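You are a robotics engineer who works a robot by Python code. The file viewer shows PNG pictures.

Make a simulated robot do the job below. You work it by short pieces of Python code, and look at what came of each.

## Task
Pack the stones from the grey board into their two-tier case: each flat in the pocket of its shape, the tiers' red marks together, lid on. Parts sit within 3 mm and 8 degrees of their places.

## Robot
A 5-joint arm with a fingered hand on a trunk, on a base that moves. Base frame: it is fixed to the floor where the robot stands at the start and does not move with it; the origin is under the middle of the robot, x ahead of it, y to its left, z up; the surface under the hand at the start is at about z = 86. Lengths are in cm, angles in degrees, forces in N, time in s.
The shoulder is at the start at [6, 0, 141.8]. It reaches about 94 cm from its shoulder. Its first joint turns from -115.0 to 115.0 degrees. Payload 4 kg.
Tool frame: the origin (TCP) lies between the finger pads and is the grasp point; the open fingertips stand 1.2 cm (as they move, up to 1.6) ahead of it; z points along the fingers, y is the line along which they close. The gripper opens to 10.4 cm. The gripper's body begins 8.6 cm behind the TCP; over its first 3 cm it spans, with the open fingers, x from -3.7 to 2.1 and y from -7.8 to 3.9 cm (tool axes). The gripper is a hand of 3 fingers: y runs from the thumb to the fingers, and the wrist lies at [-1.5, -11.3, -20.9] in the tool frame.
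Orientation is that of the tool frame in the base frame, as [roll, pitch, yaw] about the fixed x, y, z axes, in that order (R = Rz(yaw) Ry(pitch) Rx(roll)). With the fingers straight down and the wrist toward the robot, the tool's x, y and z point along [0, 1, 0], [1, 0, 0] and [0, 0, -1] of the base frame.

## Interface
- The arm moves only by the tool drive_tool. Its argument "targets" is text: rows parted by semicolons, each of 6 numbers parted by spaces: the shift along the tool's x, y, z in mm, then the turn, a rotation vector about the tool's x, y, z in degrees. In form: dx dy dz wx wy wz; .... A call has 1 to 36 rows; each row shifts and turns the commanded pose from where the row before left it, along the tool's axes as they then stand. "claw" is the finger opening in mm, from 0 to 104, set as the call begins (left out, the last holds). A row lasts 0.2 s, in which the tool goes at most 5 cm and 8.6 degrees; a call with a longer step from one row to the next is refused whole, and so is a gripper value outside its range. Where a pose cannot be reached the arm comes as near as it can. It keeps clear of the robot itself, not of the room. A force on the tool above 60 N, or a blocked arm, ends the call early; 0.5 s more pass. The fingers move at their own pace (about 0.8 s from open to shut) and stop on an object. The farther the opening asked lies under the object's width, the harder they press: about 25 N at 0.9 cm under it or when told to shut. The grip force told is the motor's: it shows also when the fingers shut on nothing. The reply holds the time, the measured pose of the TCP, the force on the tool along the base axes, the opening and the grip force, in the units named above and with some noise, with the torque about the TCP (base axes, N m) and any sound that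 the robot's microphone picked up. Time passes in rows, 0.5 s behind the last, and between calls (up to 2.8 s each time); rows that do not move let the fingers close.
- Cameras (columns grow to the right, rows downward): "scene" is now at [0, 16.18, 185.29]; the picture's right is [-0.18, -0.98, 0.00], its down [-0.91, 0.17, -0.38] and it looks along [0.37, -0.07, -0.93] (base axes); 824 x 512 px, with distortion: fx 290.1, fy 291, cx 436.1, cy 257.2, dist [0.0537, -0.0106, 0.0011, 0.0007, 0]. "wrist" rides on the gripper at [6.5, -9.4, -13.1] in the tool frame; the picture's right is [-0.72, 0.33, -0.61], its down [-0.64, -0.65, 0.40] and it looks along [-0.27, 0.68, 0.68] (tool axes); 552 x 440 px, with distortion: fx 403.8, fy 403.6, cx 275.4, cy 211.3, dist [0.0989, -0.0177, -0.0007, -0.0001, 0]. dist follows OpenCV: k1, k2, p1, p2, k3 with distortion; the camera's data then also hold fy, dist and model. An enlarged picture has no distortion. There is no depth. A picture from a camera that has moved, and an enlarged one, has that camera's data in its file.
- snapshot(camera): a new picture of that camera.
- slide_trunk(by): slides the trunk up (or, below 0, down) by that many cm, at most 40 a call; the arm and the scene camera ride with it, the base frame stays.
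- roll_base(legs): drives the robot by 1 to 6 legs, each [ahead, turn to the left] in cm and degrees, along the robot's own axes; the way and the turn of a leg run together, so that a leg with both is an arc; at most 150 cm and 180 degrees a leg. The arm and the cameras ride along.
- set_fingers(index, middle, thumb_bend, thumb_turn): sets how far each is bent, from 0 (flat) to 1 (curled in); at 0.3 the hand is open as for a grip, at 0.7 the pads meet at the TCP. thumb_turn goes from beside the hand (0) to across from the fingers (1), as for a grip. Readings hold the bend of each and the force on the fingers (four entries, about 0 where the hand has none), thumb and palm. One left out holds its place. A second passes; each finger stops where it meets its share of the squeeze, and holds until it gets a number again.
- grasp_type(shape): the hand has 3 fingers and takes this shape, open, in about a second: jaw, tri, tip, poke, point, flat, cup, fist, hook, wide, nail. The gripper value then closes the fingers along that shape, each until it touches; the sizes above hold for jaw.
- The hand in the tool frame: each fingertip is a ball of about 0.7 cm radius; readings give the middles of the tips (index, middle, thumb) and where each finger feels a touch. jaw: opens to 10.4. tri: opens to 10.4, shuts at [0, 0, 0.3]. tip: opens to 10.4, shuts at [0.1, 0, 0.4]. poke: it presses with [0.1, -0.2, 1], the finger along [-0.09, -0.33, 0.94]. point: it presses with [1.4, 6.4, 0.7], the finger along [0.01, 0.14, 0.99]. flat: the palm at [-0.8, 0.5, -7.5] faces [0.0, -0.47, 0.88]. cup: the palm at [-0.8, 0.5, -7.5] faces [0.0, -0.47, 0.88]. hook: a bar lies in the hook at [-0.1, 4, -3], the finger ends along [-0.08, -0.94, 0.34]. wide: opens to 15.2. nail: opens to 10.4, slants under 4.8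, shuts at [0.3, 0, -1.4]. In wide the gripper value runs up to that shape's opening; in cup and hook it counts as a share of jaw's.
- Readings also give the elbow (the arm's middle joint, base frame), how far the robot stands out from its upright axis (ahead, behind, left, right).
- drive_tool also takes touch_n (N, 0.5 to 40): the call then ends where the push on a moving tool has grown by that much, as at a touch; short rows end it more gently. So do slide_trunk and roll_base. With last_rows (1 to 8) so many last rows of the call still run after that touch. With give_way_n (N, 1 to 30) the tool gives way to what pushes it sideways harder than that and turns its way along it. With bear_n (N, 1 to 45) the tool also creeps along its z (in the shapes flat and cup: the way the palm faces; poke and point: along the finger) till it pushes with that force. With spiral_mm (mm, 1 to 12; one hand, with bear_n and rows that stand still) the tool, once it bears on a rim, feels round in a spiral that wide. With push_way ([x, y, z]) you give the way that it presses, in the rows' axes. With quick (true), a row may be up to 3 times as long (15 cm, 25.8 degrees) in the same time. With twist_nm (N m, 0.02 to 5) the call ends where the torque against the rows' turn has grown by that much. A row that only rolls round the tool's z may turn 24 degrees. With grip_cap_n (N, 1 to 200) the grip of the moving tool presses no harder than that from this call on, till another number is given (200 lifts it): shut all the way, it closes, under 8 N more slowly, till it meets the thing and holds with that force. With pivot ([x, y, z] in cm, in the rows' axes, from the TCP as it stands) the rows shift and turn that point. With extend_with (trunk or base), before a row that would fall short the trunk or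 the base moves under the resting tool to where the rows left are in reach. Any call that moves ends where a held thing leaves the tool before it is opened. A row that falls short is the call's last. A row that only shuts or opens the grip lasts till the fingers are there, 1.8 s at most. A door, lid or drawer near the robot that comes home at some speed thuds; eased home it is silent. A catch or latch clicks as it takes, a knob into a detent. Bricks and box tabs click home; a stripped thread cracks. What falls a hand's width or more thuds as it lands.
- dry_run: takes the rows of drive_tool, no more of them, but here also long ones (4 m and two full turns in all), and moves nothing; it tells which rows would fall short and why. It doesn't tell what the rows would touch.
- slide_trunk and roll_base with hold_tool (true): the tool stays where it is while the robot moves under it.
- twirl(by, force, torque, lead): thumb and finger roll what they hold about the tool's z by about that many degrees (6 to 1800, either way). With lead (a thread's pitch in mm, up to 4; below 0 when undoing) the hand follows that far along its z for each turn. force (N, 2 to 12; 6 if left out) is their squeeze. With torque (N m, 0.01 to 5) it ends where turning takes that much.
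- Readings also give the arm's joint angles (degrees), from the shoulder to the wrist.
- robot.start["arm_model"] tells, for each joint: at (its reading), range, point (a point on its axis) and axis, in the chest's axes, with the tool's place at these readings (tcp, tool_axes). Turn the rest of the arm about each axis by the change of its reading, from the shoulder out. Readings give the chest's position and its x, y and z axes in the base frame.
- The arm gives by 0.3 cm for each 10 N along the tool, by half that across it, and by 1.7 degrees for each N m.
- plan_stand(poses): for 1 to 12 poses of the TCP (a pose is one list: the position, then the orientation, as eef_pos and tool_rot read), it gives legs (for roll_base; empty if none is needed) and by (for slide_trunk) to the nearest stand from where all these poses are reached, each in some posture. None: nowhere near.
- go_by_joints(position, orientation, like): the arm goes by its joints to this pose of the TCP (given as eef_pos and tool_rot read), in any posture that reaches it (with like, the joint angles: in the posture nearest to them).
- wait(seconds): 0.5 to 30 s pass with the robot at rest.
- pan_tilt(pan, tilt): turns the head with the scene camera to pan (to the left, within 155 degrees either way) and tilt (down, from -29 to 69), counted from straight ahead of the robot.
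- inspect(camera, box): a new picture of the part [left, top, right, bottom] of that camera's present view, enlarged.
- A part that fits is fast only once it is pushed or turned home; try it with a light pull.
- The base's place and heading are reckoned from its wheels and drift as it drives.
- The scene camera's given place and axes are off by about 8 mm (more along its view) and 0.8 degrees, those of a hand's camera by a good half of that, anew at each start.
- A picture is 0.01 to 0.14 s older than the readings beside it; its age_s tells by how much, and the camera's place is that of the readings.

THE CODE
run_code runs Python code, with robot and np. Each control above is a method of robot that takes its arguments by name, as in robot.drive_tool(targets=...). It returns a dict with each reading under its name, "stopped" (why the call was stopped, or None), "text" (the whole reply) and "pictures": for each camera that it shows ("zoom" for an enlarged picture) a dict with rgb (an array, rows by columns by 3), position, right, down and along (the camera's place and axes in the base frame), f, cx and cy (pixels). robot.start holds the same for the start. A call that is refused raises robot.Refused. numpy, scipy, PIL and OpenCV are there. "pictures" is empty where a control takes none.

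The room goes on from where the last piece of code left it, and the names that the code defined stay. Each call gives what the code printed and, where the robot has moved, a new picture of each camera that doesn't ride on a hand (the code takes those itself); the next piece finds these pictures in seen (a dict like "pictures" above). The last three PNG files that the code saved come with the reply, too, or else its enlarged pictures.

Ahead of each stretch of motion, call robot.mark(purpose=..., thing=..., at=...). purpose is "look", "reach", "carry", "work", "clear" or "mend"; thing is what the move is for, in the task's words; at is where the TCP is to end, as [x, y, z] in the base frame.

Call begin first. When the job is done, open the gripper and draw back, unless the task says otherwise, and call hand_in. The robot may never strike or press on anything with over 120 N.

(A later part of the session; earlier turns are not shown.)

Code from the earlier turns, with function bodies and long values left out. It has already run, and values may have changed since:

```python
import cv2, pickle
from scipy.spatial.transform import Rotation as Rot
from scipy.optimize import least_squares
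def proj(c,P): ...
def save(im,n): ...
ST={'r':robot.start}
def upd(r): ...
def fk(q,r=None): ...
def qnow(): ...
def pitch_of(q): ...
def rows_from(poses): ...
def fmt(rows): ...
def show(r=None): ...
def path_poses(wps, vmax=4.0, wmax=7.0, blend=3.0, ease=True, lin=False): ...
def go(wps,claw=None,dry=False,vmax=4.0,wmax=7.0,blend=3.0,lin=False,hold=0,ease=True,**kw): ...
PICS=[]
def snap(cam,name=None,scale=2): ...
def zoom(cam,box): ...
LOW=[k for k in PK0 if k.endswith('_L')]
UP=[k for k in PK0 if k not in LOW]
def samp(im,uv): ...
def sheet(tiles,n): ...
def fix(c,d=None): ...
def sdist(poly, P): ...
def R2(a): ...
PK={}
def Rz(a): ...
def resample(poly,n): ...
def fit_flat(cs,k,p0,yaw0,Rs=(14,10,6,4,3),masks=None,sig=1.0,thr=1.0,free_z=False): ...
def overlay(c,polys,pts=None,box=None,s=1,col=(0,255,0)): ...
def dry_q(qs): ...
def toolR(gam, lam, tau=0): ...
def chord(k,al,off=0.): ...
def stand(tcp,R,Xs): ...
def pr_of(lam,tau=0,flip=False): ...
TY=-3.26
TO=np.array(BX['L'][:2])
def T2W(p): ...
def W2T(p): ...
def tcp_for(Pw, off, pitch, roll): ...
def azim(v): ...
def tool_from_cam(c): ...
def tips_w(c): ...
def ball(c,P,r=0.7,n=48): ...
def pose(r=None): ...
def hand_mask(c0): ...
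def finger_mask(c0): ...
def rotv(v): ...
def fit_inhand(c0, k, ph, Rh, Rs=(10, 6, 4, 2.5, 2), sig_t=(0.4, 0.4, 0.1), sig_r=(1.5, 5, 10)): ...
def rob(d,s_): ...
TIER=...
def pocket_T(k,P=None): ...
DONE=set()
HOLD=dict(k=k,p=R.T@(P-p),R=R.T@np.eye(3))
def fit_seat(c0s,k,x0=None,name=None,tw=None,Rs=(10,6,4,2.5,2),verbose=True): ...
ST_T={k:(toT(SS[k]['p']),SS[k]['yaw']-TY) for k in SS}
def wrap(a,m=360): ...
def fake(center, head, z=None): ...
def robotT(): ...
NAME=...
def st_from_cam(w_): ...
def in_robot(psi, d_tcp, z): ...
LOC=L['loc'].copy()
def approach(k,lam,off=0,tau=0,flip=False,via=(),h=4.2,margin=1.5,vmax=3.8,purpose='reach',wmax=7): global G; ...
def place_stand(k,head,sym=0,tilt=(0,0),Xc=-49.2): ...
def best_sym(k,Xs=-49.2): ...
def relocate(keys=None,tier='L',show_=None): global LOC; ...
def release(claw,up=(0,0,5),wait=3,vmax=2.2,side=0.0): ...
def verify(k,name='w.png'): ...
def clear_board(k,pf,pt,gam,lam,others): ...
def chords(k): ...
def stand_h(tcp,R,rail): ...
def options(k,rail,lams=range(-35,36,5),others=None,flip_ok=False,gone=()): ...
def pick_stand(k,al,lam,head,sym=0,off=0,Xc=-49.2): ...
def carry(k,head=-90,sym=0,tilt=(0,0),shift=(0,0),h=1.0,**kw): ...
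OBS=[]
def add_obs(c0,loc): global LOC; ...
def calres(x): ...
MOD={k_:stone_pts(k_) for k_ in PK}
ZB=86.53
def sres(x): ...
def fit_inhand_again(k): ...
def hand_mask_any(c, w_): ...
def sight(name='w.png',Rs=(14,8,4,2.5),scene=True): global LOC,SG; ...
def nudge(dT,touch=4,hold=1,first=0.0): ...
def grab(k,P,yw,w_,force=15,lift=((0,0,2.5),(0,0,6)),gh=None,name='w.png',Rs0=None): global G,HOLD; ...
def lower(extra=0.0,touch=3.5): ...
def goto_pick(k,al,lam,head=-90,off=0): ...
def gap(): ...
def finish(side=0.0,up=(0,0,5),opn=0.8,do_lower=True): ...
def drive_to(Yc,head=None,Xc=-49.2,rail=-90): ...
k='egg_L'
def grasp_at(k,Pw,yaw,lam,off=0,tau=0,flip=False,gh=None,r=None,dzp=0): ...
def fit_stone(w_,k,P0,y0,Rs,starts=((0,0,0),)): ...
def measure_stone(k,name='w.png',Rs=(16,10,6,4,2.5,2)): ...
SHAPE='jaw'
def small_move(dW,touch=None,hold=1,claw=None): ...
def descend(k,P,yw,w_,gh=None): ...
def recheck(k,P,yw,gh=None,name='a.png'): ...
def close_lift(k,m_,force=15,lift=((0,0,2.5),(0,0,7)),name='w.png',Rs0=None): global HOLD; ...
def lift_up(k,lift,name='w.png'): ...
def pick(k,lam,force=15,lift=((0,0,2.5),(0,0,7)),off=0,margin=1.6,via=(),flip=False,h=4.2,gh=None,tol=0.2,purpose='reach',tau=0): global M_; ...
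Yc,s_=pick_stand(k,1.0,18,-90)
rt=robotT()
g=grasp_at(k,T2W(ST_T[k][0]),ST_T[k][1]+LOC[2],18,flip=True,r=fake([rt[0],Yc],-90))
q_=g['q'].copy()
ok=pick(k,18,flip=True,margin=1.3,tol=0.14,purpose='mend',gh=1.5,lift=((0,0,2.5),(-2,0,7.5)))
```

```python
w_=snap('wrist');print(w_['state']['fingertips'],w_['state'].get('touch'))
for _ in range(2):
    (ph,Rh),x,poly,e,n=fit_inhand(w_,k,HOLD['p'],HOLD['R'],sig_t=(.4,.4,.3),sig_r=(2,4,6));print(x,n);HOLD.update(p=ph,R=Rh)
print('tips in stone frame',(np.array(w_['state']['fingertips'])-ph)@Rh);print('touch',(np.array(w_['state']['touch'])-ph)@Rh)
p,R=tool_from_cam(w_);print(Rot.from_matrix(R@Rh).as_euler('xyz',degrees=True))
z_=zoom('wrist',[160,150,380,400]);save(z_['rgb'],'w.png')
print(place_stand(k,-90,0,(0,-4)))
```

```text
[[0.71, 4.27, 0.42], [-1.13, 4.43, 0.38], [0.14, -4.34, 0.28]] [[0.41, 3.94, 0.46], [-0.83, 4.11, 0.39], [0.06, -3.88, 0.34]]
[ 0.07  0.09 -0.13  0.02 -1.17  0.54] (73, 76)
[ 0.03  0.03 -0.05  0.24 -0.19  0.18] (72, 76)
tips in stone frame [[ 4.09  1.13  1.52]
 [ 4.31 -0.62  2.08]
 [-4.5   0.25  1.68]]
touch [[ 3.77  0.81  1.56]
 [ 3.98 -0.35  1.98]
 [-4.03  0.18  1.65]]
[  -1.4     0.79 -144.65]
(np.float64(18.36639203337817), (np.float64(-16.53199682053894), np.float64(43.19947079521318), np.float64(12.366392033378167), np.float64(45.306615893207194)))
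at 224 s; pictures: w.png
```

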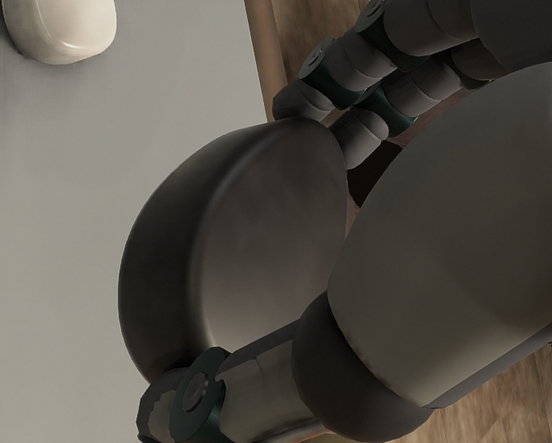

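```python
pi,ro,_=pr_of(18,-3);q=qnow();p,_=pose()
wps=[(in_robot(3,54,97),90,(q[6]+ro)/2),(in_robot(-14,55,96),pi,ro)]
ps,qs=go(wps,dry=True,blend=6,wmax=5.5,vmax=3)
print([round(float(((MOD[k]@HOLD['R'].T+HOLD['p'])@R_.T+p_)[:,2].min()),1) for p_,R_ in ps][::3],[round(float(np.degrees(np.arccos((R_@HOLD['R'])[2,2])))) for p_,R_ in ps][::3])
r=go(wps,blend=6,wmax=5.5,vmax=3);show();HOLD.update(pi=pi,ro=ro)
w_=snap('wrist');(ph,Rh),x,poly,e,n=fit_inhand(w_,k,HOLD['p'],HOLD['R'],sig_t=(.3,.3,.15),sig_r=(2,4,6));print(x,n);HOLD.update(p=ph,R=Rh)
save(overlay(w_,[poly],e,s=1.3,box=(90,130,440,440)),'w.png')
```

```text
33 rows; q end [-76.29  31.89   0.   118.96   0.   -14.21 -26.71]
every row is in reach
fingertips at the last pose, as now bent (base frame): [[61.5, -42.1, 95.5], [61.8, -43.8, 96.1], [52.9, -43.8, 95.4]]
[94.1, 93.6, 93.2, 92.9, 92.7, 92.8, 92.9, 93.0, 93.2, 93.4, 93.7, 93.8] [2, 12, 23, 32, 38, 41, 40, 36, 29, 20, 9, 3]
stopped None | time_s 231.3 | eef_pos [57.24, -43.41, 95.9] | tool_rot [177.3, 17.8, 96.5] | contact_force [0.6, -0.3, -3.0] | moment [0.0, 0.06, 0.0] | gripper_width 7.71 | grip_force 14.9 | bend [0.42, 0.41, 0.4, 0.99] | finger forces [8.1, 5.8, 0.0, 0.0, 11.5, 0.0] | fingertips [[0.68, 4.33, 0.43], [-1.15, 4.47, 0.46], [0.15, -4.34, 0.45]] | joint angles [-76.2, 31.7, 0.0, 119.3, 0.0, -13.9, -26.6] | robot x, y, heading [4.02, -24.23, -90.0] | chest position [3.98, -24.05, 118.07] | stands out [28.6, 28.6, 60.1, 32.6] | 
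[ 0.03  0.   -0.02  0.08 -1.85 -0.38] (73, 75)
at 231 s; pictures: scene, w.png
```

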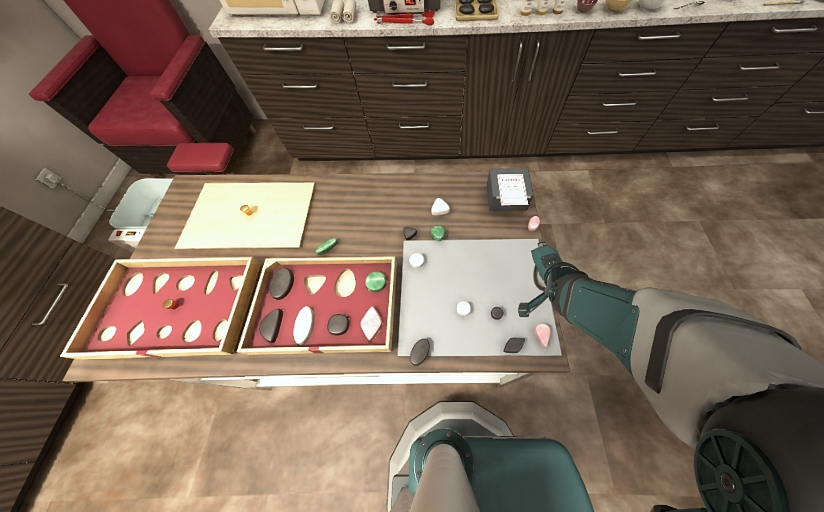

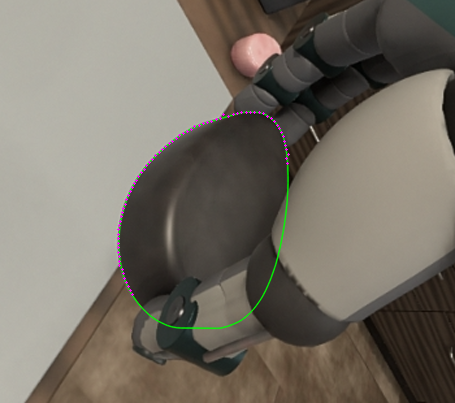

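```python
ok=carry(k,tilt=(0,-4))
```

```text
stand 15.9 [-14.  43.  10.  46.]
legs [[-52.5, -0.2]]
base [-49.23  15.26 -89.2 ] None [] grip 7.72
relocate [ 0.41 -0.71  0.44] (138, 174) [ 0.04  0.04 -0.03]
robot [-49.52  16.35 -89.64]
plan q [-75.03  40.79   0.   114.63   0.   -19.51 -21.95] orientation error [-0.28  0.07 -0.02] e 0.00
F [0.8, 0.2, -2.4] 7.72 [8.0, 6.1, 0.0, 0.1, 11.8, 0.0]
in hand [ 0.02 -0.03 -0.01 -0.13 -0.56  0.72 -0.   -0.   -0.  ] (73, 76) head 26/26 rims (93, 105) | tier [ 0.24  0.21  0.06  0.19  0.09 -0.13] (75, 75)
OFFSET (table axes) [-0.08 -0.15  1.14] tilt x,y, yaw [-1.26 -3.82  0.91]
at 236 s; pictures: scene, w.png
```

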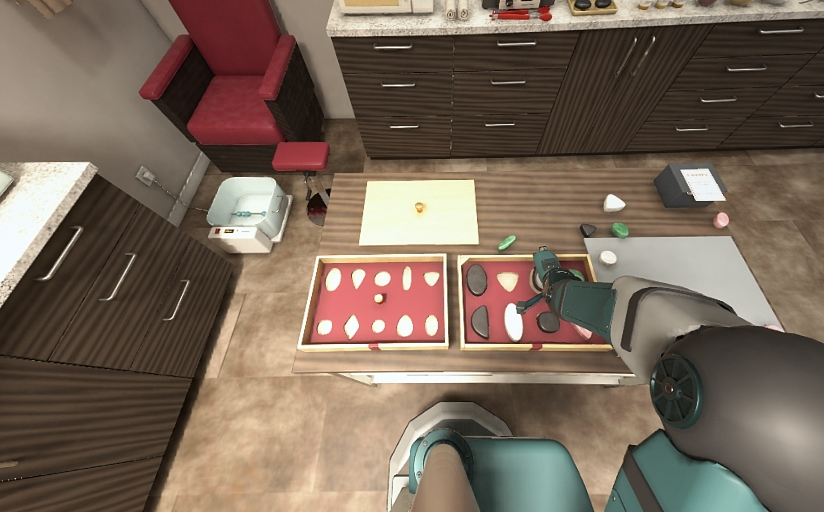

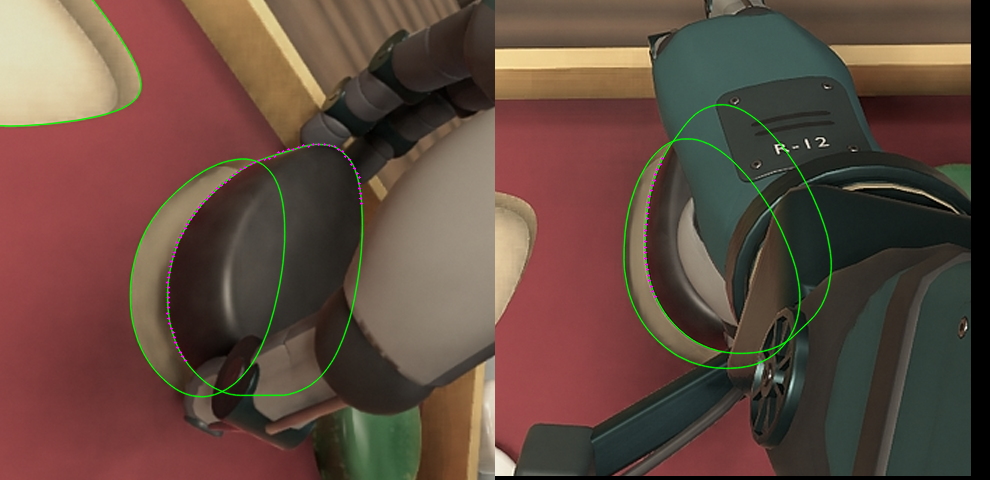

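```python
lower();sight(name='a.png');print(gap(),ST['r'].get('touch'))
```

```text
move [ 0.09  0.12 -1.37] to depth 0.24 er [-0.29  0.07 -0.02]
stop: None F [-0.2, -0.2, -2.7] [7.9, 11.8]
in hand [ 0.02  0.04 -0.05 -0.01 -0.36  0.17  0.02  0.01  0.01] (75, 76) head 27/27 rims (80, 95) | tier [-0.01 -0.1   0.28  0.18  0.02 -0.1 ] (66, 66)
OFFSET (table axes) [-0.05 -0.01 -0.15] tilt x,y, yaw [-0.52 -3.71 -0.38]
0.0918576848050758 [[0.28, 3.91, 0.44], [-0.81, 4.09, 0.4], [0.05, -3.89, 0.4]]
at 238 s; pictures: scene, a.png
```

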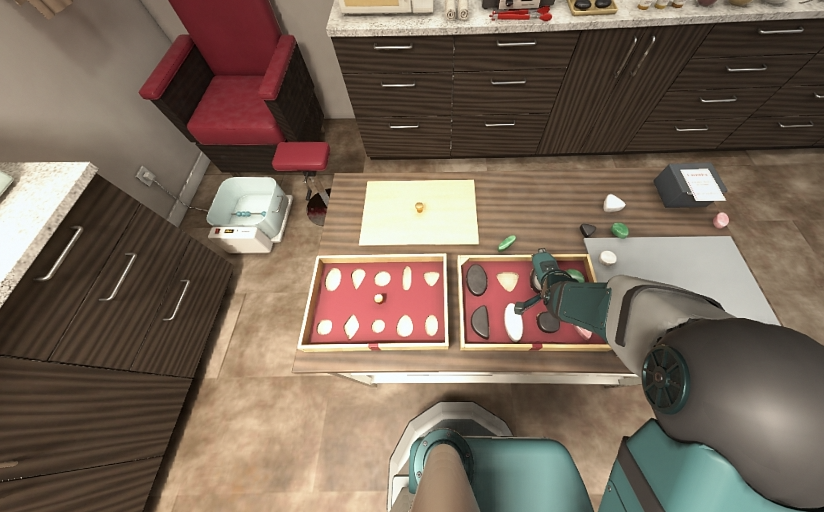

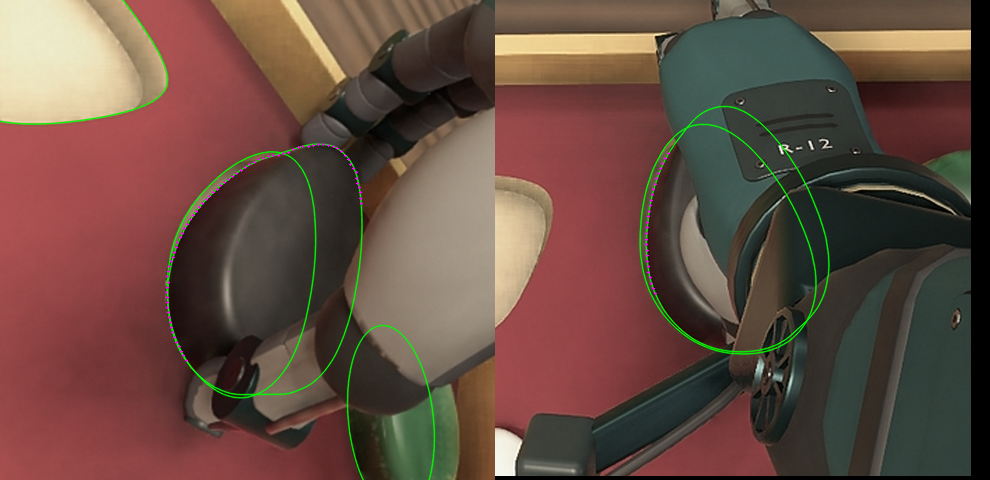

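```python
release(85,side=-0.15);x=verify(k)
```

```text
F [0.8, 0.0, -0.5] 8.69 [0.0, 0.0, 0.1, 0.0, 0.0, 0.1]
seat egg_L dxyz [-0.03 -0.03  0.04] yaw,tilt [-1.87  0.65  0.44] (69, 69) [(array([-0.09,  0.01, -0.2 ,  0.14]), (42, 43))]
at 240 s; pictures: scene, w.png
```

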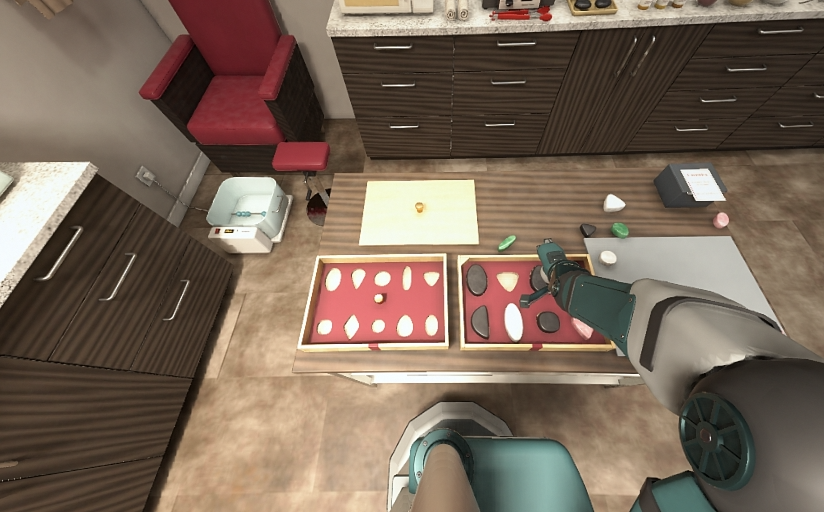

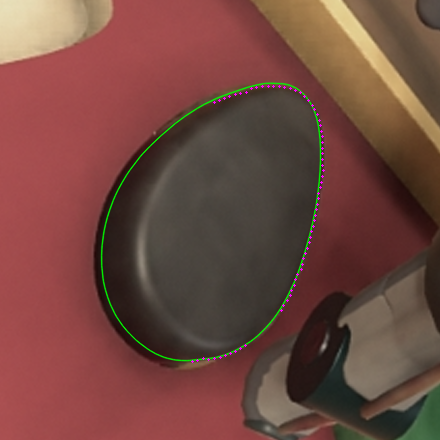

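```python
DONE.add('egg_L');k='tri_L'
def recheck(k,P,yw,gh=None,name='a.png'):
    w0=snap('wrist');c=fix(w0);m=hand_mask(w0)|finger_mask(w0)
    o=fit_flat([c],k,P,yw,Rs=(6,4,3,2),masks=[m],sig=0.7,thr=1.5);P2=np.array([*o[0][:2],P[2]]);y2=o[0][2]
    if o[1]<0.8*len(o[3][0]) or np.linalg.norm(P2-P)>0.3: print('(second look poor)',P2-P);P2,y2=P,yw
    else: P2=(P2+P)/2;y2=(y2+yw)/2
    g=grasp_at(k,P2,y2,G['lam'],G['off'],G['tau'],G['flip'],gh=gh,r=st_from_cam(w0));G.update(g)
    pt_,Rt=tool_from_cam(w0);er=g['tp']-pt_;yh=Rt[:,1]*[1,1,0];yh/=np.linalg.norm(yh);xh=np.array([-yh[1],yh[0],0])
    print('second look',P2-P,round(y2-yw,1),o[1],len(o[3][0]),'al %.1f'%g['al'],'to go: across %.2f along %.2f up %.2f'%(er@xh,er@yh,er[2]))
    if name: save(overlay(c,o[2]+[ball(c,t) for t in tips_w(w0)[[0,2]]],o[3][0],s=1.3,box=(90,130,440,440)),name)
    return dict(P=P2,yw=y2,er=er,across=er@xh,w=w0,p=pt_,R=Rt)
_chord=chord
def chord(k,al,off=0.):
    o=_chord(k,al,off)
    if SHAPE=='jaw' and k.startswith('tri') and abs(abs(wrap(al,120))-60)<8:
        u=np.array([np.cos(np.radians(al)),np.sin(np.radians(al))]);o[0]=(o[0][0]-0.7*u,o[0][1])
    return o
def see_stone(k):
    # the stone's place from the head camera, in the table frame
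    S=snap('scene');P0=T2W(ST_T[k][0]);u,v=proj(fix(S),P0+[0,0,1]);z_=fix(zoom('scene',[max(0,u-40),max(0,v-25),min(823,u+40),min(511,v+25)]))
    o=fit_flat([z_],k,P0,ST_T[k][1]+LOC[2],Rs=(20,12,6,4,3));P=W2T([*o[0][:2],P0[2]]);print('head view',k,P-ST_T[k][0],round(o[0][2]-LOC[2]-ST_T[k][1],1),o[1]);return P,o[0][2]-LOC[2],o[1]
print(see_stone(k))
Yc,s_=pick_stand(k,58.5,14,-30);print(Yc,s_,np.round(stand([*PK[k]['c'],88.5],toolR(58.5,14),-46.2)))
robot.mark(purpose='reach',thing=NAME[k],at=[float(v) for v in T2W(ST_T[k][0])+[0,0,1.8]])
drive_to(Yc,-30);print(W2T(pose()[0]));relocate()
```

```text
head view tri_L [-0.36 -0.28  0.  ] -0.1 90
(array([ 30.91, -31.01,  85.83]), np.float64(-50.770826747724925), np.int64(90))
-14.500042638122107 (np.float64(-9.976622268285118), np.float64(64.64381367109524), np.float64(-17.500042638122107), np.float64(50.80024369207751)) [ 41.  57. -40.  51.]
legs [[31.1, 0.4], [0.0, 59.6]]
base [-49.23 -13.47 -27.1 ] None [] grip 8.69
[-6.31 25.91 94.64]
relocate [-0.13  1.8   1.  ] (65, 97) [ 0.06 -0.02  0.  ]
robot [-49.4  -14.42 -28.11]
at 245 s; pictures: scene, 402_zoom.png, 405_zoom.png
```

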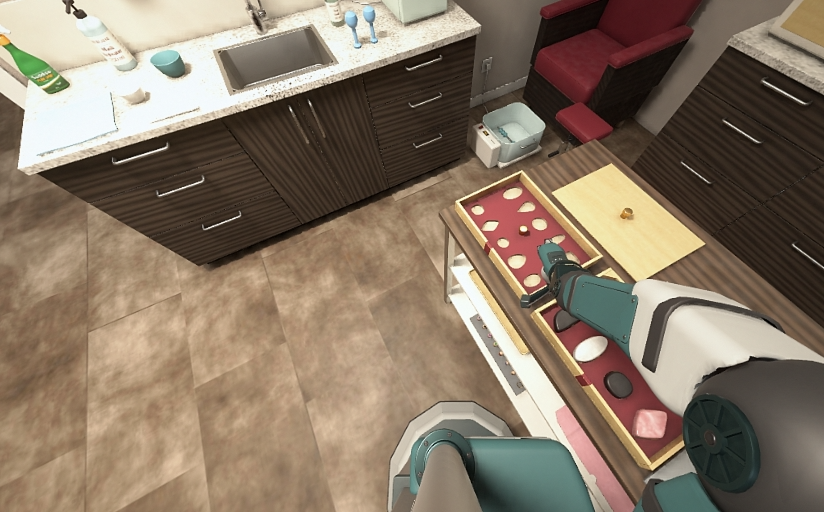

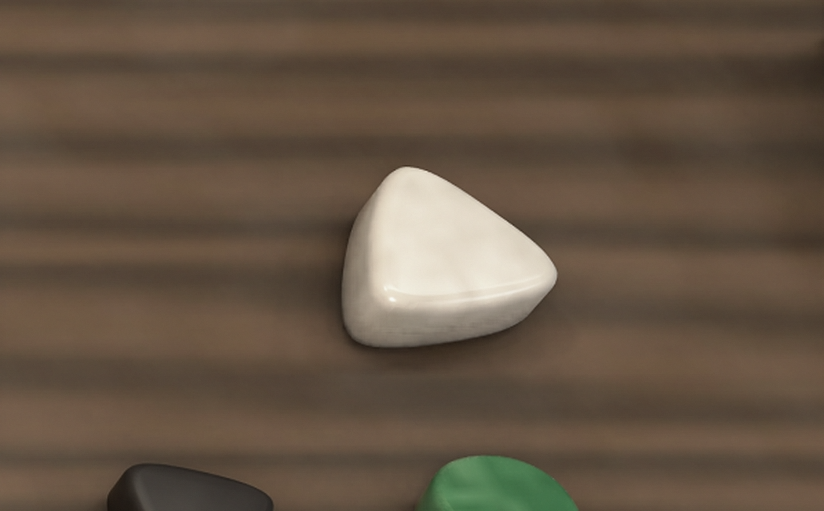

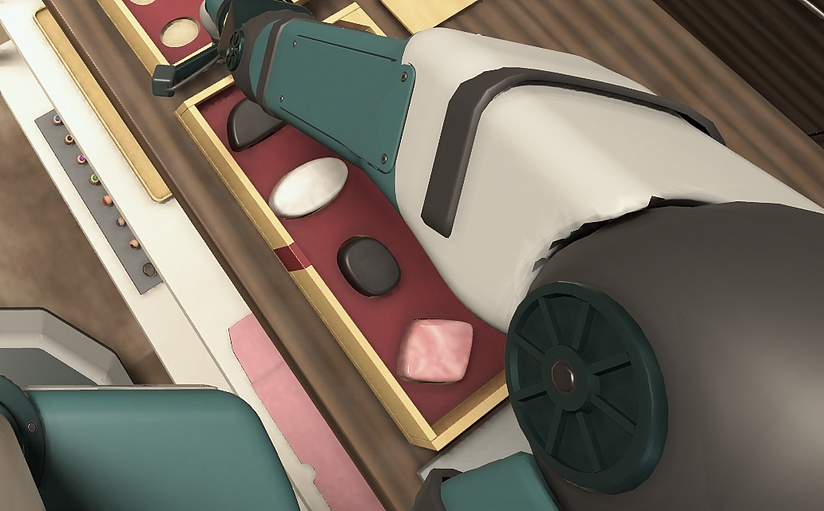

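```python
ST_T[k]=(ST_T[k][0]+[-.25,-.1,0],ST_T[k][1])
g=grasp_at(k,T2W(ST_T[k][0]),ST_T[k][1]+LOC[2],14);print(g['q'],g['al'],g['wd'])
lam=min(range(8,21),key=lambda l:abs(grasp_at(k,T2W(ST_T[k][0]),ST_T[k][1]+LOC[2],l)['al']-60));print(lam)
g=grasp_at(k,T2W(ST_T[k][0]),ST_T[k][1]+LOC[2],lam)
ok=pick(k,lam,force=12,margin=2.0,tol=0.15,gh=1.5,via=[(g['tp']+[-4,2,6.5],g['pi'],g['ro'])],lift=((0,0,2.5),(-2,0,7),(-20,5,7.5)));print(ok,qnow())
```

```text
[-18.01  70.91   0.    53.93   0.    15.96 -22.5 ] 56.558995731485595 4.736499400132853
17
al 60 (0, 0) wd 4.7 [-18.25  70.37   0.    55.47   0.    13.96 -26.93] F [0.3, 0.1, 0.2] 6.87
stone [ 85.63 -15.32  85.89] moved [-0.29  0.54  0.06] yaw -48.6 d 0.1 inliers 82 82
second look [ 0.08 -0.03  0.  ] 0.2 48 48 al 60.4 to go: across 0.11 along -0.03 up 0.04
closed 4.63 [4.5, 2.2, 0.0, 0.0, 6.6, 0.0] [[0.6, 2.78, 0.37], [-0.77, 2.29, 0.23], [0.02, -2.57, 0.29]] F [-1.0, -0.3, -0.5]
shift on closing [-0.05 -0.09  0.03  0.1  -0.02  2.65] (80, 80)
shift on lifting [-0.06 -0.01  0.03 -0.17 -2.11  2.24] (79, 79) 4.41 [7.0, 4.4, 0.0, 0.1, 10.5, 0.1]
True [-20.3  34.2   0.  115.7   0.  -10.4 -27.4]
at 256 s; pictures: scene, a.png, w.png
```

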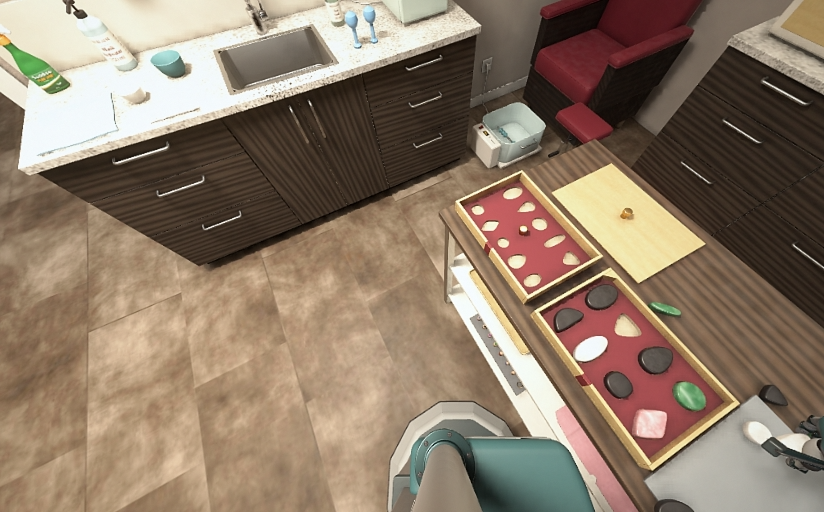

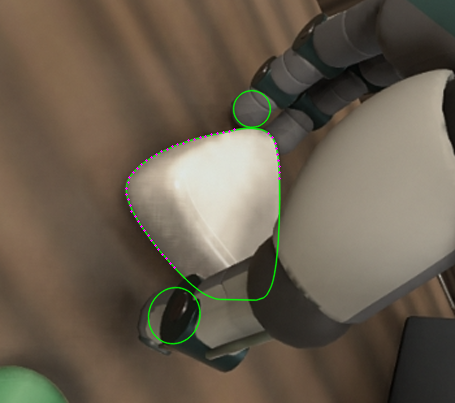

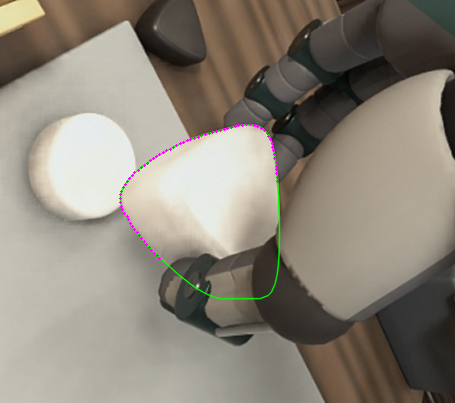

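```python
relocate();print(best_sym(k));Yc,s_=place_stand(k,-72,0);print(Yc,s_)
h=robotT()[2]
r=go([(in_robot(h+85,55,95.5),HOLD['pi'],HOLD['ro'])],vmax=3.5,wmax=5.5);print(r['gripper_width'],r['finger forces'])
w_=snap('wrist');(ph,Rh),x,poly,e,n=fit_inhand(w_,k,HOLD['p'],HOLD['R']);print(x,n);HOLD.update(p=ph,R=Rh)
if not r['stopped']: ok=carry(k,head=-70)
```

```text
relocate [-0.13 -0.03 -0.06] (169, 258) [0.05 0.03 0.08]
robot [-49.23 -14.48 -28.06]
[(np.float64(38.36505898660923), 0), (np.float64(81.6349410133908), 240), (np.float64(1021.6349410133907), 120)]
-31.883729084699723 (np.float64(38.36505898660923), np.float64(55.965277176146266), np.float64(-37.590068182470645), np.float64(50.79445910891709))
4.34 [7.3, 3.8, 0.1, 0.1, 10.6, 0.1]
[-0.09 -0.04  0.    0.06 -0.87 -0.49] (77, 81)
stand -34.3 [ 40.  57. -40.  51.]
legs [[0.0, -61.8], [19.8, 0.0], [0.0, 19.9]]
base [-49.14 -33.73 -69.41] None [] grip 4.34
relocate [-0.25  0.58 -0.03] (168, 219) [-0.01  0.03 -0.  ]
robot [-48.89 -34.35 -69.37]
plan q [-109.42   55.48    0.     80.96    0.      4.68  -22.24] orientation error [0.12 0.11 0.01] e 0.00
F [-0.3, 0.2, -2.6] 4.34 [7.8, 3.6, 0.1, 0.0, 10.7, 0.0]
in hand [-0.03 -0.01  0.01  0.26 -0.37  0.13  0.    0.    0.  ] (80, 81)  | tier [ 0.16  0.03  0.12  0.05  0.02 -0.01] (17, 19)
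OFFSET (table axes) [-0.18 -0.    1.05] tilt x,y, yaw [ 0.22 -0.34 -0.02]
at 270 s; pictures: scene, w.png
```

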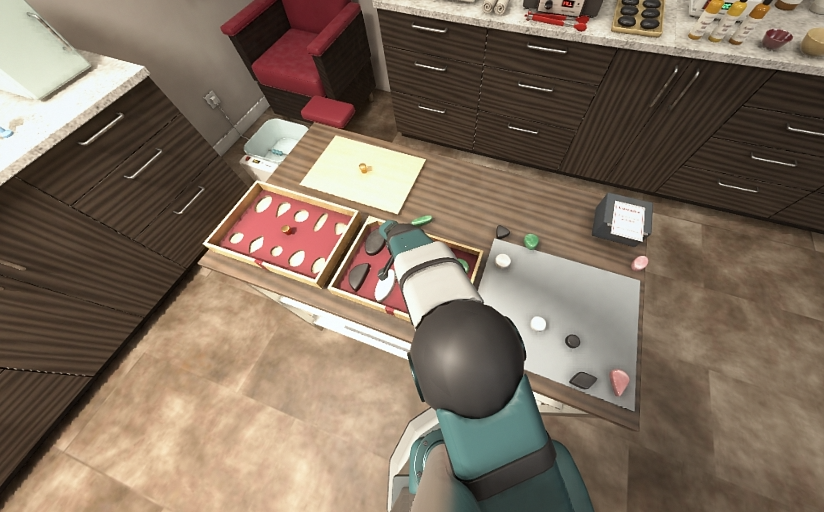

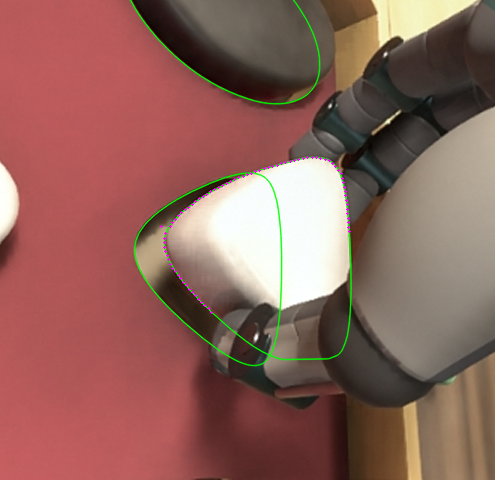

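```python
def cross_edges(c,p,nr,Rr,mask=None):
    # non-red behind p, red ahead of it along nr
    ts=np.arange(-Rr-3,Rr+3.01,0.5)
    if '_b' not in c: c['_b']=cv2.GaussianBlur(c['rgb'].astype(np.float32),(0,0),0.7)
    pr=samp(c['_b'],p[:,None]+ts[None,:,None]*nr[:,None]);rd=(pr[...,0]-pr[...,1])/(pr[...,0]+pr[...,1]+1);yl=(pr[...,1]-pr[...,2])/(pr[...,1]+pr[...,2]+1);out=[];idx=[];h,w_=c['rgb'].shape[:2]
    for i in range(len(p)):
        js=[j for j in range(5,len(ts)-5) if rd[i,j-1]<0.23<=rd[i,j] and rd[i,j+4]>0.26 and rd[i,j-5]<0.19 and yl[i,j-5]>0.035]
        if not js: continue
        j=min(js,key=lambda j:abs(ts[j]));ch=pr[i,j-5:j+5,0]-1.12*pr[i,j-5:j+5,1]
        if abs(ch[-1]-ch[0])<12: ch=-pr[i,j-5:j+5,1]
        t=(ch-ch[0])/(ch[-1]-ch[0]+1e-6);m_=np.argmax(t>0.5)
        if m_==0: continue
        e=p[i]+(ts[j-5]+0.5*(m_-1+(0.5-t[m_-1])/(t[m_]-t[m_-1])))*nr[i]
        if 3<e[0]<w_-4 and 3<e[1]<h-4 and (mask is None or not mask[int(e[1]),int(e[0])]): out.append(e);idx.append(i)
    return np.array(out).reshape(-1,2),np.array(idx,int)
def rim_edges(c,poly,Rr,n=50,mask=None):
    p,nr=resample(poly,n);return cross_edges(c,p,nr,Rr,mask)[0]
WH={'L':[11.58,17.09],'U':[11.58,17.09]}
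def wall_lines(tier,camT):
    t=TIER[tier];a_,b_=WH[tier];out=[];cl=R2(-t['yaw'])@(camT[:2]-t['c'])
    for ax,sg,hl,hw in ((0,1,a_,b_),(0,-1,a_,b_),(1,1,b_,a_),(1,-1,b_,a_)):
        s_=np.arange(-hw+0.8,hw-0.7,0.6);P=np.zeros((len(s_),2));P[:,ax]=sg*hl;P[:,1-ax]=s_
        if tier=='L': P=P[P[:,0]+P[:,1]<25.3]
        inside=sg*cl[ax]<hl;n=np.zeros(2);n[ax]=-sg;Rm=R2(t['yaw'])
        out.append((np.c_[P@Rm.T+t['c'],np.full(len(P),t['zf'] if inside else t['zt'])],np.r_[Rm@n,0],(ax,sg,inside)))
    return out
def locate(cs,keys,masks=None,Rs=(14,8,4,2.5),full=True,loc0=None,walls=True):
    loc0=LOC.copy() if loc0 is None else loc0;x=np.zeros(6);sg=np.array([3,3,3,.15,.15,.15]);tier=PK[keys[0]]['tier']
    PT_={k:pocket_T(k)[::2] for k in keys};pv=np.r_[loc0[:2],88]
    def tw(P,x): Q=np.c_[P[:,:2]@R2(loc0[2]).T+loc0[:2],P[:,2]];return (Q-pv)@rotv([x[4],x[5],x[2]]).T+pv+[x[0],x[1],x[3]]
    def vis(c,Pw): d_=Pw-c['position'];z=d_@c['along'];return (z>4)&(np.abs(d_@c['right'])<1.6*z)&(np.abs(d_@c['down'])<1.6*z)
    for Rr in Rs:
        ob=[];wl=[]
        for i,c in enumerate(cs):
            mk_=None if masks is None else masks[i]
            for k in keys:
                Pw=tw(PT_[k],x)
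                if not vis(c,Pw).all(): continue
                e=rim_edges(c,proj(c,Pw),Rr if k not in DONE else min(Rr,3),mask=mk_)
                if len(e)>4 and (k not in DONE or Rr<5): ob.append((c,k,e))
            if walls:
                for P,n,tag in wall_lines(tier,R2(-loc0[2])@(c['position'][:2]-loc0[:2])):
                    P=P[vis(c,tw(P,x))]
                    if len(P)<4: continue
                    tg=np.array([-n[1],n[0],0]);u=proj(c,tw(P,x));d=proj(c,tw(P+.1*tg,x))-u;d/=np.linalg.norm(d,axis=1)[:,None];nr=np.c_[d[:,1],-d[:,0]]
                    nr*=np.sign(((proj(c,tw(P+.1*n,x))-u)*nr).sum(1))[:,None];e,ix=cross_edges(c,u,nr,Rr,mk_)
                    if len(e)>3: wl.append((c,P[ix],nr[ix],e,tag))
        if not ob and not wl: return None
        f=lambda x:np.concatenate([sdist(proj(c,tw(PT_[k],x)),e)-0.1 for c,k,e in ob]+[((e-proj(c,tw(P,x)))*nr).sum(1)-0.1 for c,P,nr,e,_ in wl])
        wt=np.concatenate([np.full(len(e),.5 if k in DONE else 1.) for c,k,e in ob]+[np.full(len(w[3]),walls*0.7) for w in wl])
        x=least_squares(lambda x:np.r_[wt*rob(f(x),Rr/4)/1.5,x/sg],x,x_scale=[1,1,3,1,3,3]).x
    d=f(x)
    return dict(x=x,tw=lambda P:tw(np.atleast_2d(P),x),loc=loc0+x[:3],n=(int((np.abs(d)<1).sum()),len(d)),ob=ob,wl=wl,rms=np.median(np.abs(d)))
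# check the wall sizes on earlier pictures that had many rims
D0=set(DONE);DONE.clear();acc={}
for c0,loc,ob in OBS:
    if sum(len(e) for _,e in ob)<40: continue
    c=fix(c0);L=locate([c],LOW,[cv2.dilate(hand_mask(c0)|finger_mask(c0),np.ones((5,5),np.uint8))],loc0=loc,Rs=(8,4,2.5),walls=1e-3)
    for _,P,nr,e,tag in L['wl']:
        n=np.zeros(3);n[tag[0]]=tag[1];u=proj(c,L['tw'](P));g_=((proj(c,L['tw'](P+.1*n))-u)*nr).sum(1)/.1;acc.setdefault(tag,[]).append((round(float(np.median(((e-u)*nr).sum(1)/g_)),2),len(e)))
DONE.update(D0);print(acc)
```

```text
{(0, 1, np.True_): [(-0.2, 48), (-0.11, 51), (-0.06, 47), (-0.09, 51), (-0.09, 51), (-0.08, 48), (-0.09, 27), (-0.08, 24), (-0.07, 18)], (0, -1, np.False_): [(-0.08, 10), (0.0, 19)], (1, 1, np.True_): [(-0.04, 9)], (1, -1, np.True_): [(-0.06, 6), (-0.06, 28), (-0.08, 4), (-0.12, 5), (-0.08, 5), (-0.04, 4), (-0.02, 13), (-0.07, 24), (-0.09, 18)], (1, 1, np.False_): [(-0.02, 9), (-0.02, 8), (-0.01, 7), (-0.02, 8), (-0.0, 22), (0.0, 21)], (0, -1, np.True_): [(0.03, 5)]}
at 270 s; pictures: none, as the robot has not moved
```

```python
def wall_lines(tier,camT):
    t=TIER[tier];a_,b_=WH[tier];out=[];cl=R2(-t['yaw'])@(camT[:2]-t['c'])
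    for ax,sg,hl,hw in ((0,1,a_,b_),(0,-1,a_,b_),(1,1,b_,a_),(1,-1,b_,a_)):
        inside=bool(sg*cl[ax]<hl);s_=np.arange(-hw+0.8,hw-0.7,0.6);P=np.zeros((len(s_),2));P[:,ax]=sg*(hl-(0.07 if inside else 0.01));P[:,1-ax]=s_
        if tier=='L': P=P[P[:,0]+P[:,1]<25.3]
        n=np.zeros(2);n[ax]=-sg;Rm=R2(t['yaw'])
        out.append((np.c_[P@Rm.T+t['c'],np.full(len(P),t['zf'] if inside else t['zt'])],np.r_[Rm@n,0],(ax,sg,inside)))
    return out
sight(name=None,scene=False);print([(j,len(e)) for _,j,e in SG['L']['ob']],[(w[4],len(w[3])) for w in SG['L']['wl']])
finish(opn=0.9)
```

```text
in hand [-0.   -0.    0.01  0.08  0.03  0.01] (80, 81)  | tier [-0.05  0.03 -0.34  0.1   0.05  0.01] (36, 38)
OFFSET (table axes) [-0.16  0.    1.01] tilt x,y, yaw [ 0.31 -0.36  0.33]
[('oval_L', 9), ('tri_L', 16)] [((0, 1, True), 5), ((1, 1, True), 8)]
move [ 0.17  0.01 -1.06] to depth 0.05 er [0.12 0.11 0.01]
stop: None F [-0.7, 0.3, -1.0] [7.9, 10.6]
in hand [ 0.    0.    0.   -0.03  0.03 -0.01  0.    0.    0.  ] (79, 81)  | tier [-0.04 -0.07  0.03  0.08  0.03 -0.01] (26, 28)
OFFSET (table axes) [-0.07  0.05 -0.04] tilt x,y, yaw [-0.15  0.04  0.13]
gap 0.06
F [0.1, -0.8, 0.0] 5.68 [0.0, 0.0, 0.0, 0.1, 0.0, 0.1]
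seat tri_L dxyz [-0.05  0.02  0.18] yaw,tilt [ 0.96 -1.15 -0.04] (64, 64) [(array([0.15, 0.  , 0.21, 0.11]), (58, 60))]
DONE 8
at 274 s; pictures: scene, a.png, w.png
```

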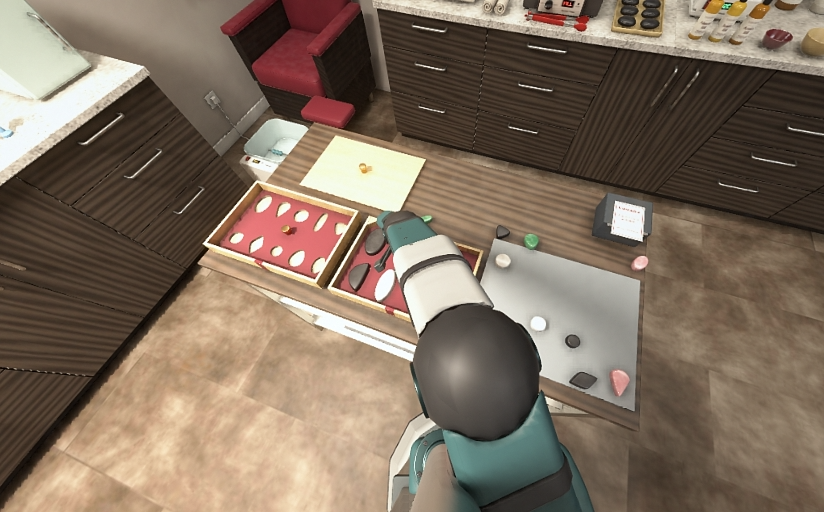

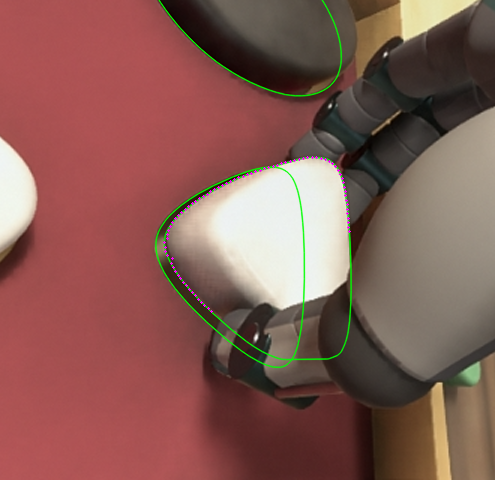

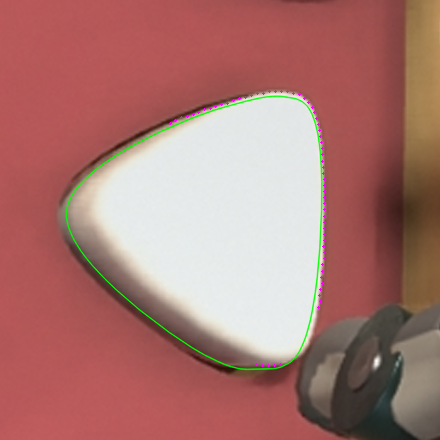

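```python
cands=[c_ for c_ in PICS if c_['cam']=='wrist' and 'dist' in c_ and 77<c_['state']['time_s']<85];print([(c_['id'],c_['state']['time_s']) for c_ in cands])
tl=[]
for c0 in (cands[3],cands[-1]):
    c=fix(c0);D0=set(DONE);L=locate([c],UP,[hand_mask(c0)],loc0=np.array([*TO,TY])+[-.2,1.0,1.6]);print(L['n'],L['x'])
    t=np.linspace(0,2*np.pi,40);polys=[]
    for r_,z in ((0.85,0),(0.85,1.4),(1.15,1.5),(1.15,2.6)):
        polys.append(proj(c,L['tw'](np.c_[r_*np.cos(t)+TIER['U']['c'][0],r_*np.sin(t)+TIER['U']['c'][1],np.full(40,TIER['U']['zf']+z)])))
    u,v=polys[1].mean(0);tl.append(overlay(c,polys,s=4,box=(u-50,v-55,u+50,v+45)))
save(sheet(tl,2),'a.png')
Yc=39.6+6+49.2*np.tan(np.radians(25))-1.7;print(Yc)
robot.mark(purpose='reach',thing='upper tier',at=[float(v) for v in T2W([*TIER['U']['c'],89.3])])
p,_=pose();r=go([(in_robot(-5,52,97),53,0)],claw=45);print(r['stopped'],qnow())
drive_to(Yc,-90);relocate()
```

```text
[(139, 77.4), (140, 77.4), (143, 78.7), (144, 82.5), (145, 83.9)]
(219, 219) [ 0.09 -0.19  0.16  0.05  0.08  0.03]
(218, 219) [ 0.24 -0.24  0.08  0.    0.04  0.01]
66.84233678122594
None [-62.7  28.    0.  121.1   0.   -6.1   0. ]
legs [[0.0, -20.6], [-101.3, 0.0]]
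base [-47.8   65.3  -89.96] None [] grip 4.45
relocate [ 1.18 -1.36  0.7 ] (179, 199) [ 0.11 -0.15  0.02]
robot [-48.12  67.29 -90.67]
at 283 s; pictures: scene, a.png
```

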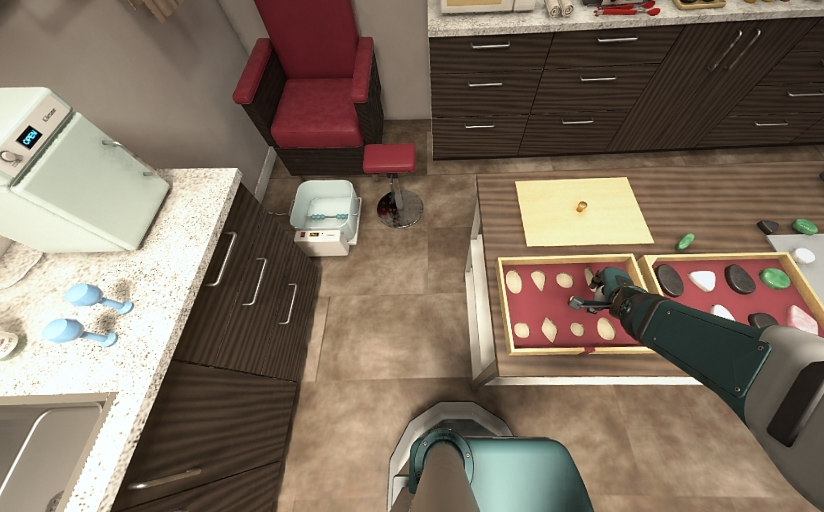

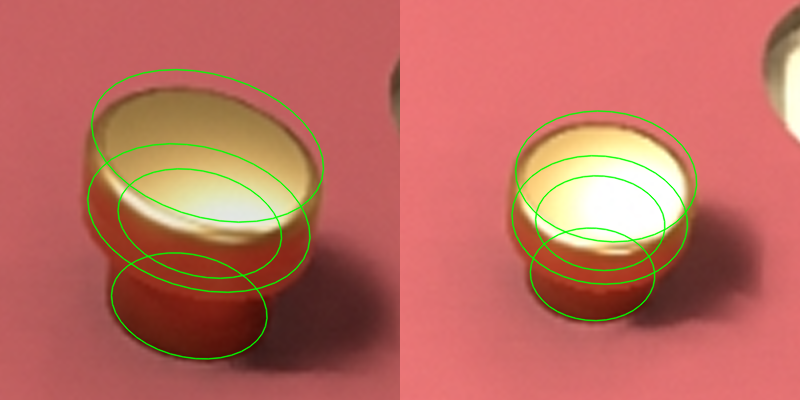

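```python
S=snap('scene');zs=[]
for j in ('tri_L','egg_L','oval_L','circ_L'):
    u,v=proj(fix(S),T2W([*PK[j]['c'],88]));z_=zoom('scene',[u-30,v-19,min(823,u+30),v+19]);zs.append(z_)
    x,V=fit_seat([z_],j,tw=T2W,Rs=(12,8,5,3,2.5))
save(sheet([z_['rgb'][40:470,180:650] for z_ in zs],4),'a.png')
# earlier overhead view of the first six
z6=[c_ for c_ in PICS if c_['cam']=='scene' and 'dist' not in c_ and 198<c_['state']['time_s']<200][0]
z7=[c_ for c_ in PICS if c_['cam']=='scene' and 'dist' not in c_ and 255<c_['state']['time_s']<257][-1]
def loc_of(z_,guess):
    best=None
    for dx in (0,-1,1):
        for dy in (0,-1.2,1.2,-2.4,2.4):
            L=locate([fix(z_)],LOW,Rs=(25,14,8,4,2.5),loc0=guess+[dx,dy,0])
            if L and (best is None or L['n'][0]>best['n'][0]): best=L
            if best and best['n'][0]>150: return best
    return best
La=loc_of(z6,LOC+[-.7,-.5,-2]);print(La['n'],La['x'])
for j in ('circ_L','oval_L','half_L','dia_L','sq_L','long_L'): fit_seat([z6],j,tw=La['tw'],Rs=(6,4,2.5,2))
```

```text
seat tri_L dxyz [0.   0.02 0.18] yaw,tilt [ 2.15 -0.66 -0.21] (79, 80) [(array([0., 0., 0., 0.]), 0)]
seat egg_L dxyz [-0.06 -0.04  0.18] yaw,tilt [-1.73 -0.73 -0.16] (63, 69) [(array([0., 0., 0., 0.]), 0)]
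seat oval_L dxyz [-0.06 -0.04  0.07] yaw,tilt [ 0.94 -0.48  0.05] (68, 72) [(array([0., 0., 0., 0.]), 0)]
seat circ_L dxyz [-0.06 -0.1   0.13] yaw,tilt [-0.07 -1.57 -0.52] (68, 72) [(array([0., 0., 0., 0.]), 0)]
(354, 379) [-0.62 -0.59 -0.48  0.14 -0.02 -0.07]
seat circ_L dxyz [-0.01  0.01 -0.12] yaw,tilt [ 0.2  -0.41  0.91] (79, 87) [(array([0., 0., 0., 0.]), 0)]
seat oval_L dxyz [-0.07  0.04  0.06] yaw,tilt [ 0.46  1.19 -0.18] (71, 81) [(array([0., 0., 0., 0.]), 0)]
seat half_L dxyz [0.05 0.01 0.33] yaw,tilt [-1.96 -0.43 -1.72] (66, 78) [(array([0., 0., 0., 0.]), 0)]
seat dia_L dxyz [ 0.12  0.1  -0.12] yaw,tilt [0.4  0.27 1.14] (102, 103) [(array([0., 0., 0., 0.]), 0)]
seat sq_L dxyz [-0.08  0.05  0.14] yaw,tilt [-0.79 -1.5  -0.98] (87, 98) [(array([0., 0., 0., 0.]), 0)]
seat long_L dxyz [ 0.22  0.14 -0.61] yaw,tilt [ 0.6  -2.83  0.3 ] (127, 139) [(array([0., 0., 0., 0.]), 0)]
at 283 s; pictures: a.png
```

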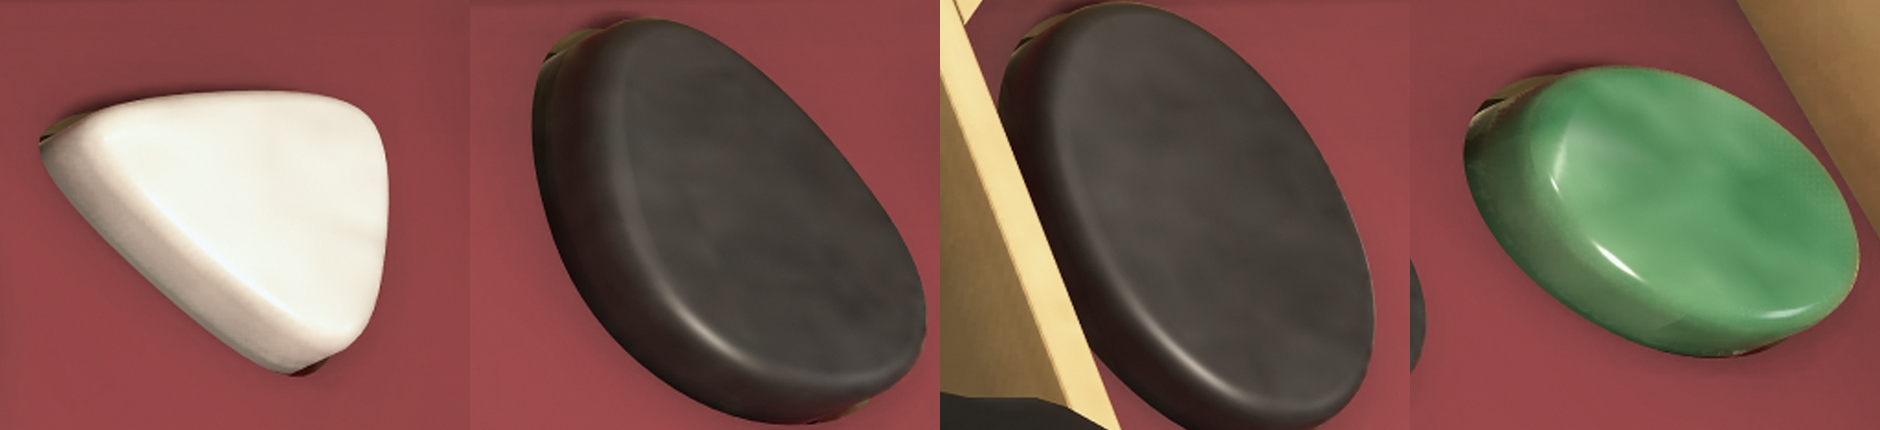

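```python
def update_U(L):
    # L: a fit of the upper tier's rims that started from LOC; move the tier, not the table frame
    t=TIER['U'];A=W2T(L['tw'](np.array([[*t['c'],t['zf']],[*(t['c']+R2(t['yaw'])[:,0]),t['zf']]])));t['c']=A[0,:2];t['yaw']=azim(A[1]-A[0]);print('U at',t['c'],round(t['yaw'],2),'z',round(A[0,2],2))
S=snap('scene');u,v=proj(fix(S),T2W([*TIER['U']['c'],88]));z_=zoom('scene',[u-90,v-58,u+90,v+58]);L=locate([fix(z_)],UP,Rs=(14,8,4,2.5));print(L['n'],L['x']);update_U(L)
KN=T2W([*TIER['U']['c'],TIER['U']['zf']+1.3]);pi,ro,_=pr_of(0)
NOT=np.array([-0.2,0.0,0.38])
tp,R,qq,e=tcp_for(KN,NOT,pi,ro);print(tp,qq)
robot.mark(purpose='reach',thing='upper tier',at=[float(v) for v in tp])
r=go([(tp+[0,0,4.0],pi,ro)],claw=45,hold=1);print(r['fingertips'],r['contact_force'])
w_=snap('wrist');c=fix(w_);L=locate([c],UP,[hand_mask(w_)|finger_mask(w_)]);print(L['n'],L['x'])
t=np.linspace(0,2*np.pi,40)
def knob_polys(c,tw,ctr,z0,spec=((0.87,0),(1.2,1.4),(1.2,2.45))): return [proj(c,tw(np.c_[r_*np.cos(t)+ctr[0],r_*np.sin(t)+ctr[1],np.full(40,z0+z)])) for r_,z in spec]
save(overlay(c,knob_polys(c,L['tw'],TIER['U']['c'],TIER['U']['zf']),s=1.6,box=(60,110,460,440)),'w.png')
```

```text
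(520, 526) [ 0.22 -0.29  0.35  0.09 -0.05 -0.05]
U at [ 0.01 38.94] 0.35 z 87.55
[53.18 52.16 89.17] [-64.4   40.29   0.   117.31   0.   -14.6    0.  ]
[[0.61, 2.88, 0.4], [-1.07, 3.02, 0.47], [0.0, -2.98, 0.32]] [-0.1, -0.5, 0.2]
(192, 201) [ 0.19  0.11  0.12  0.05 -0.02 -0.05]
at 284 s; pictures: scene, w.png
```

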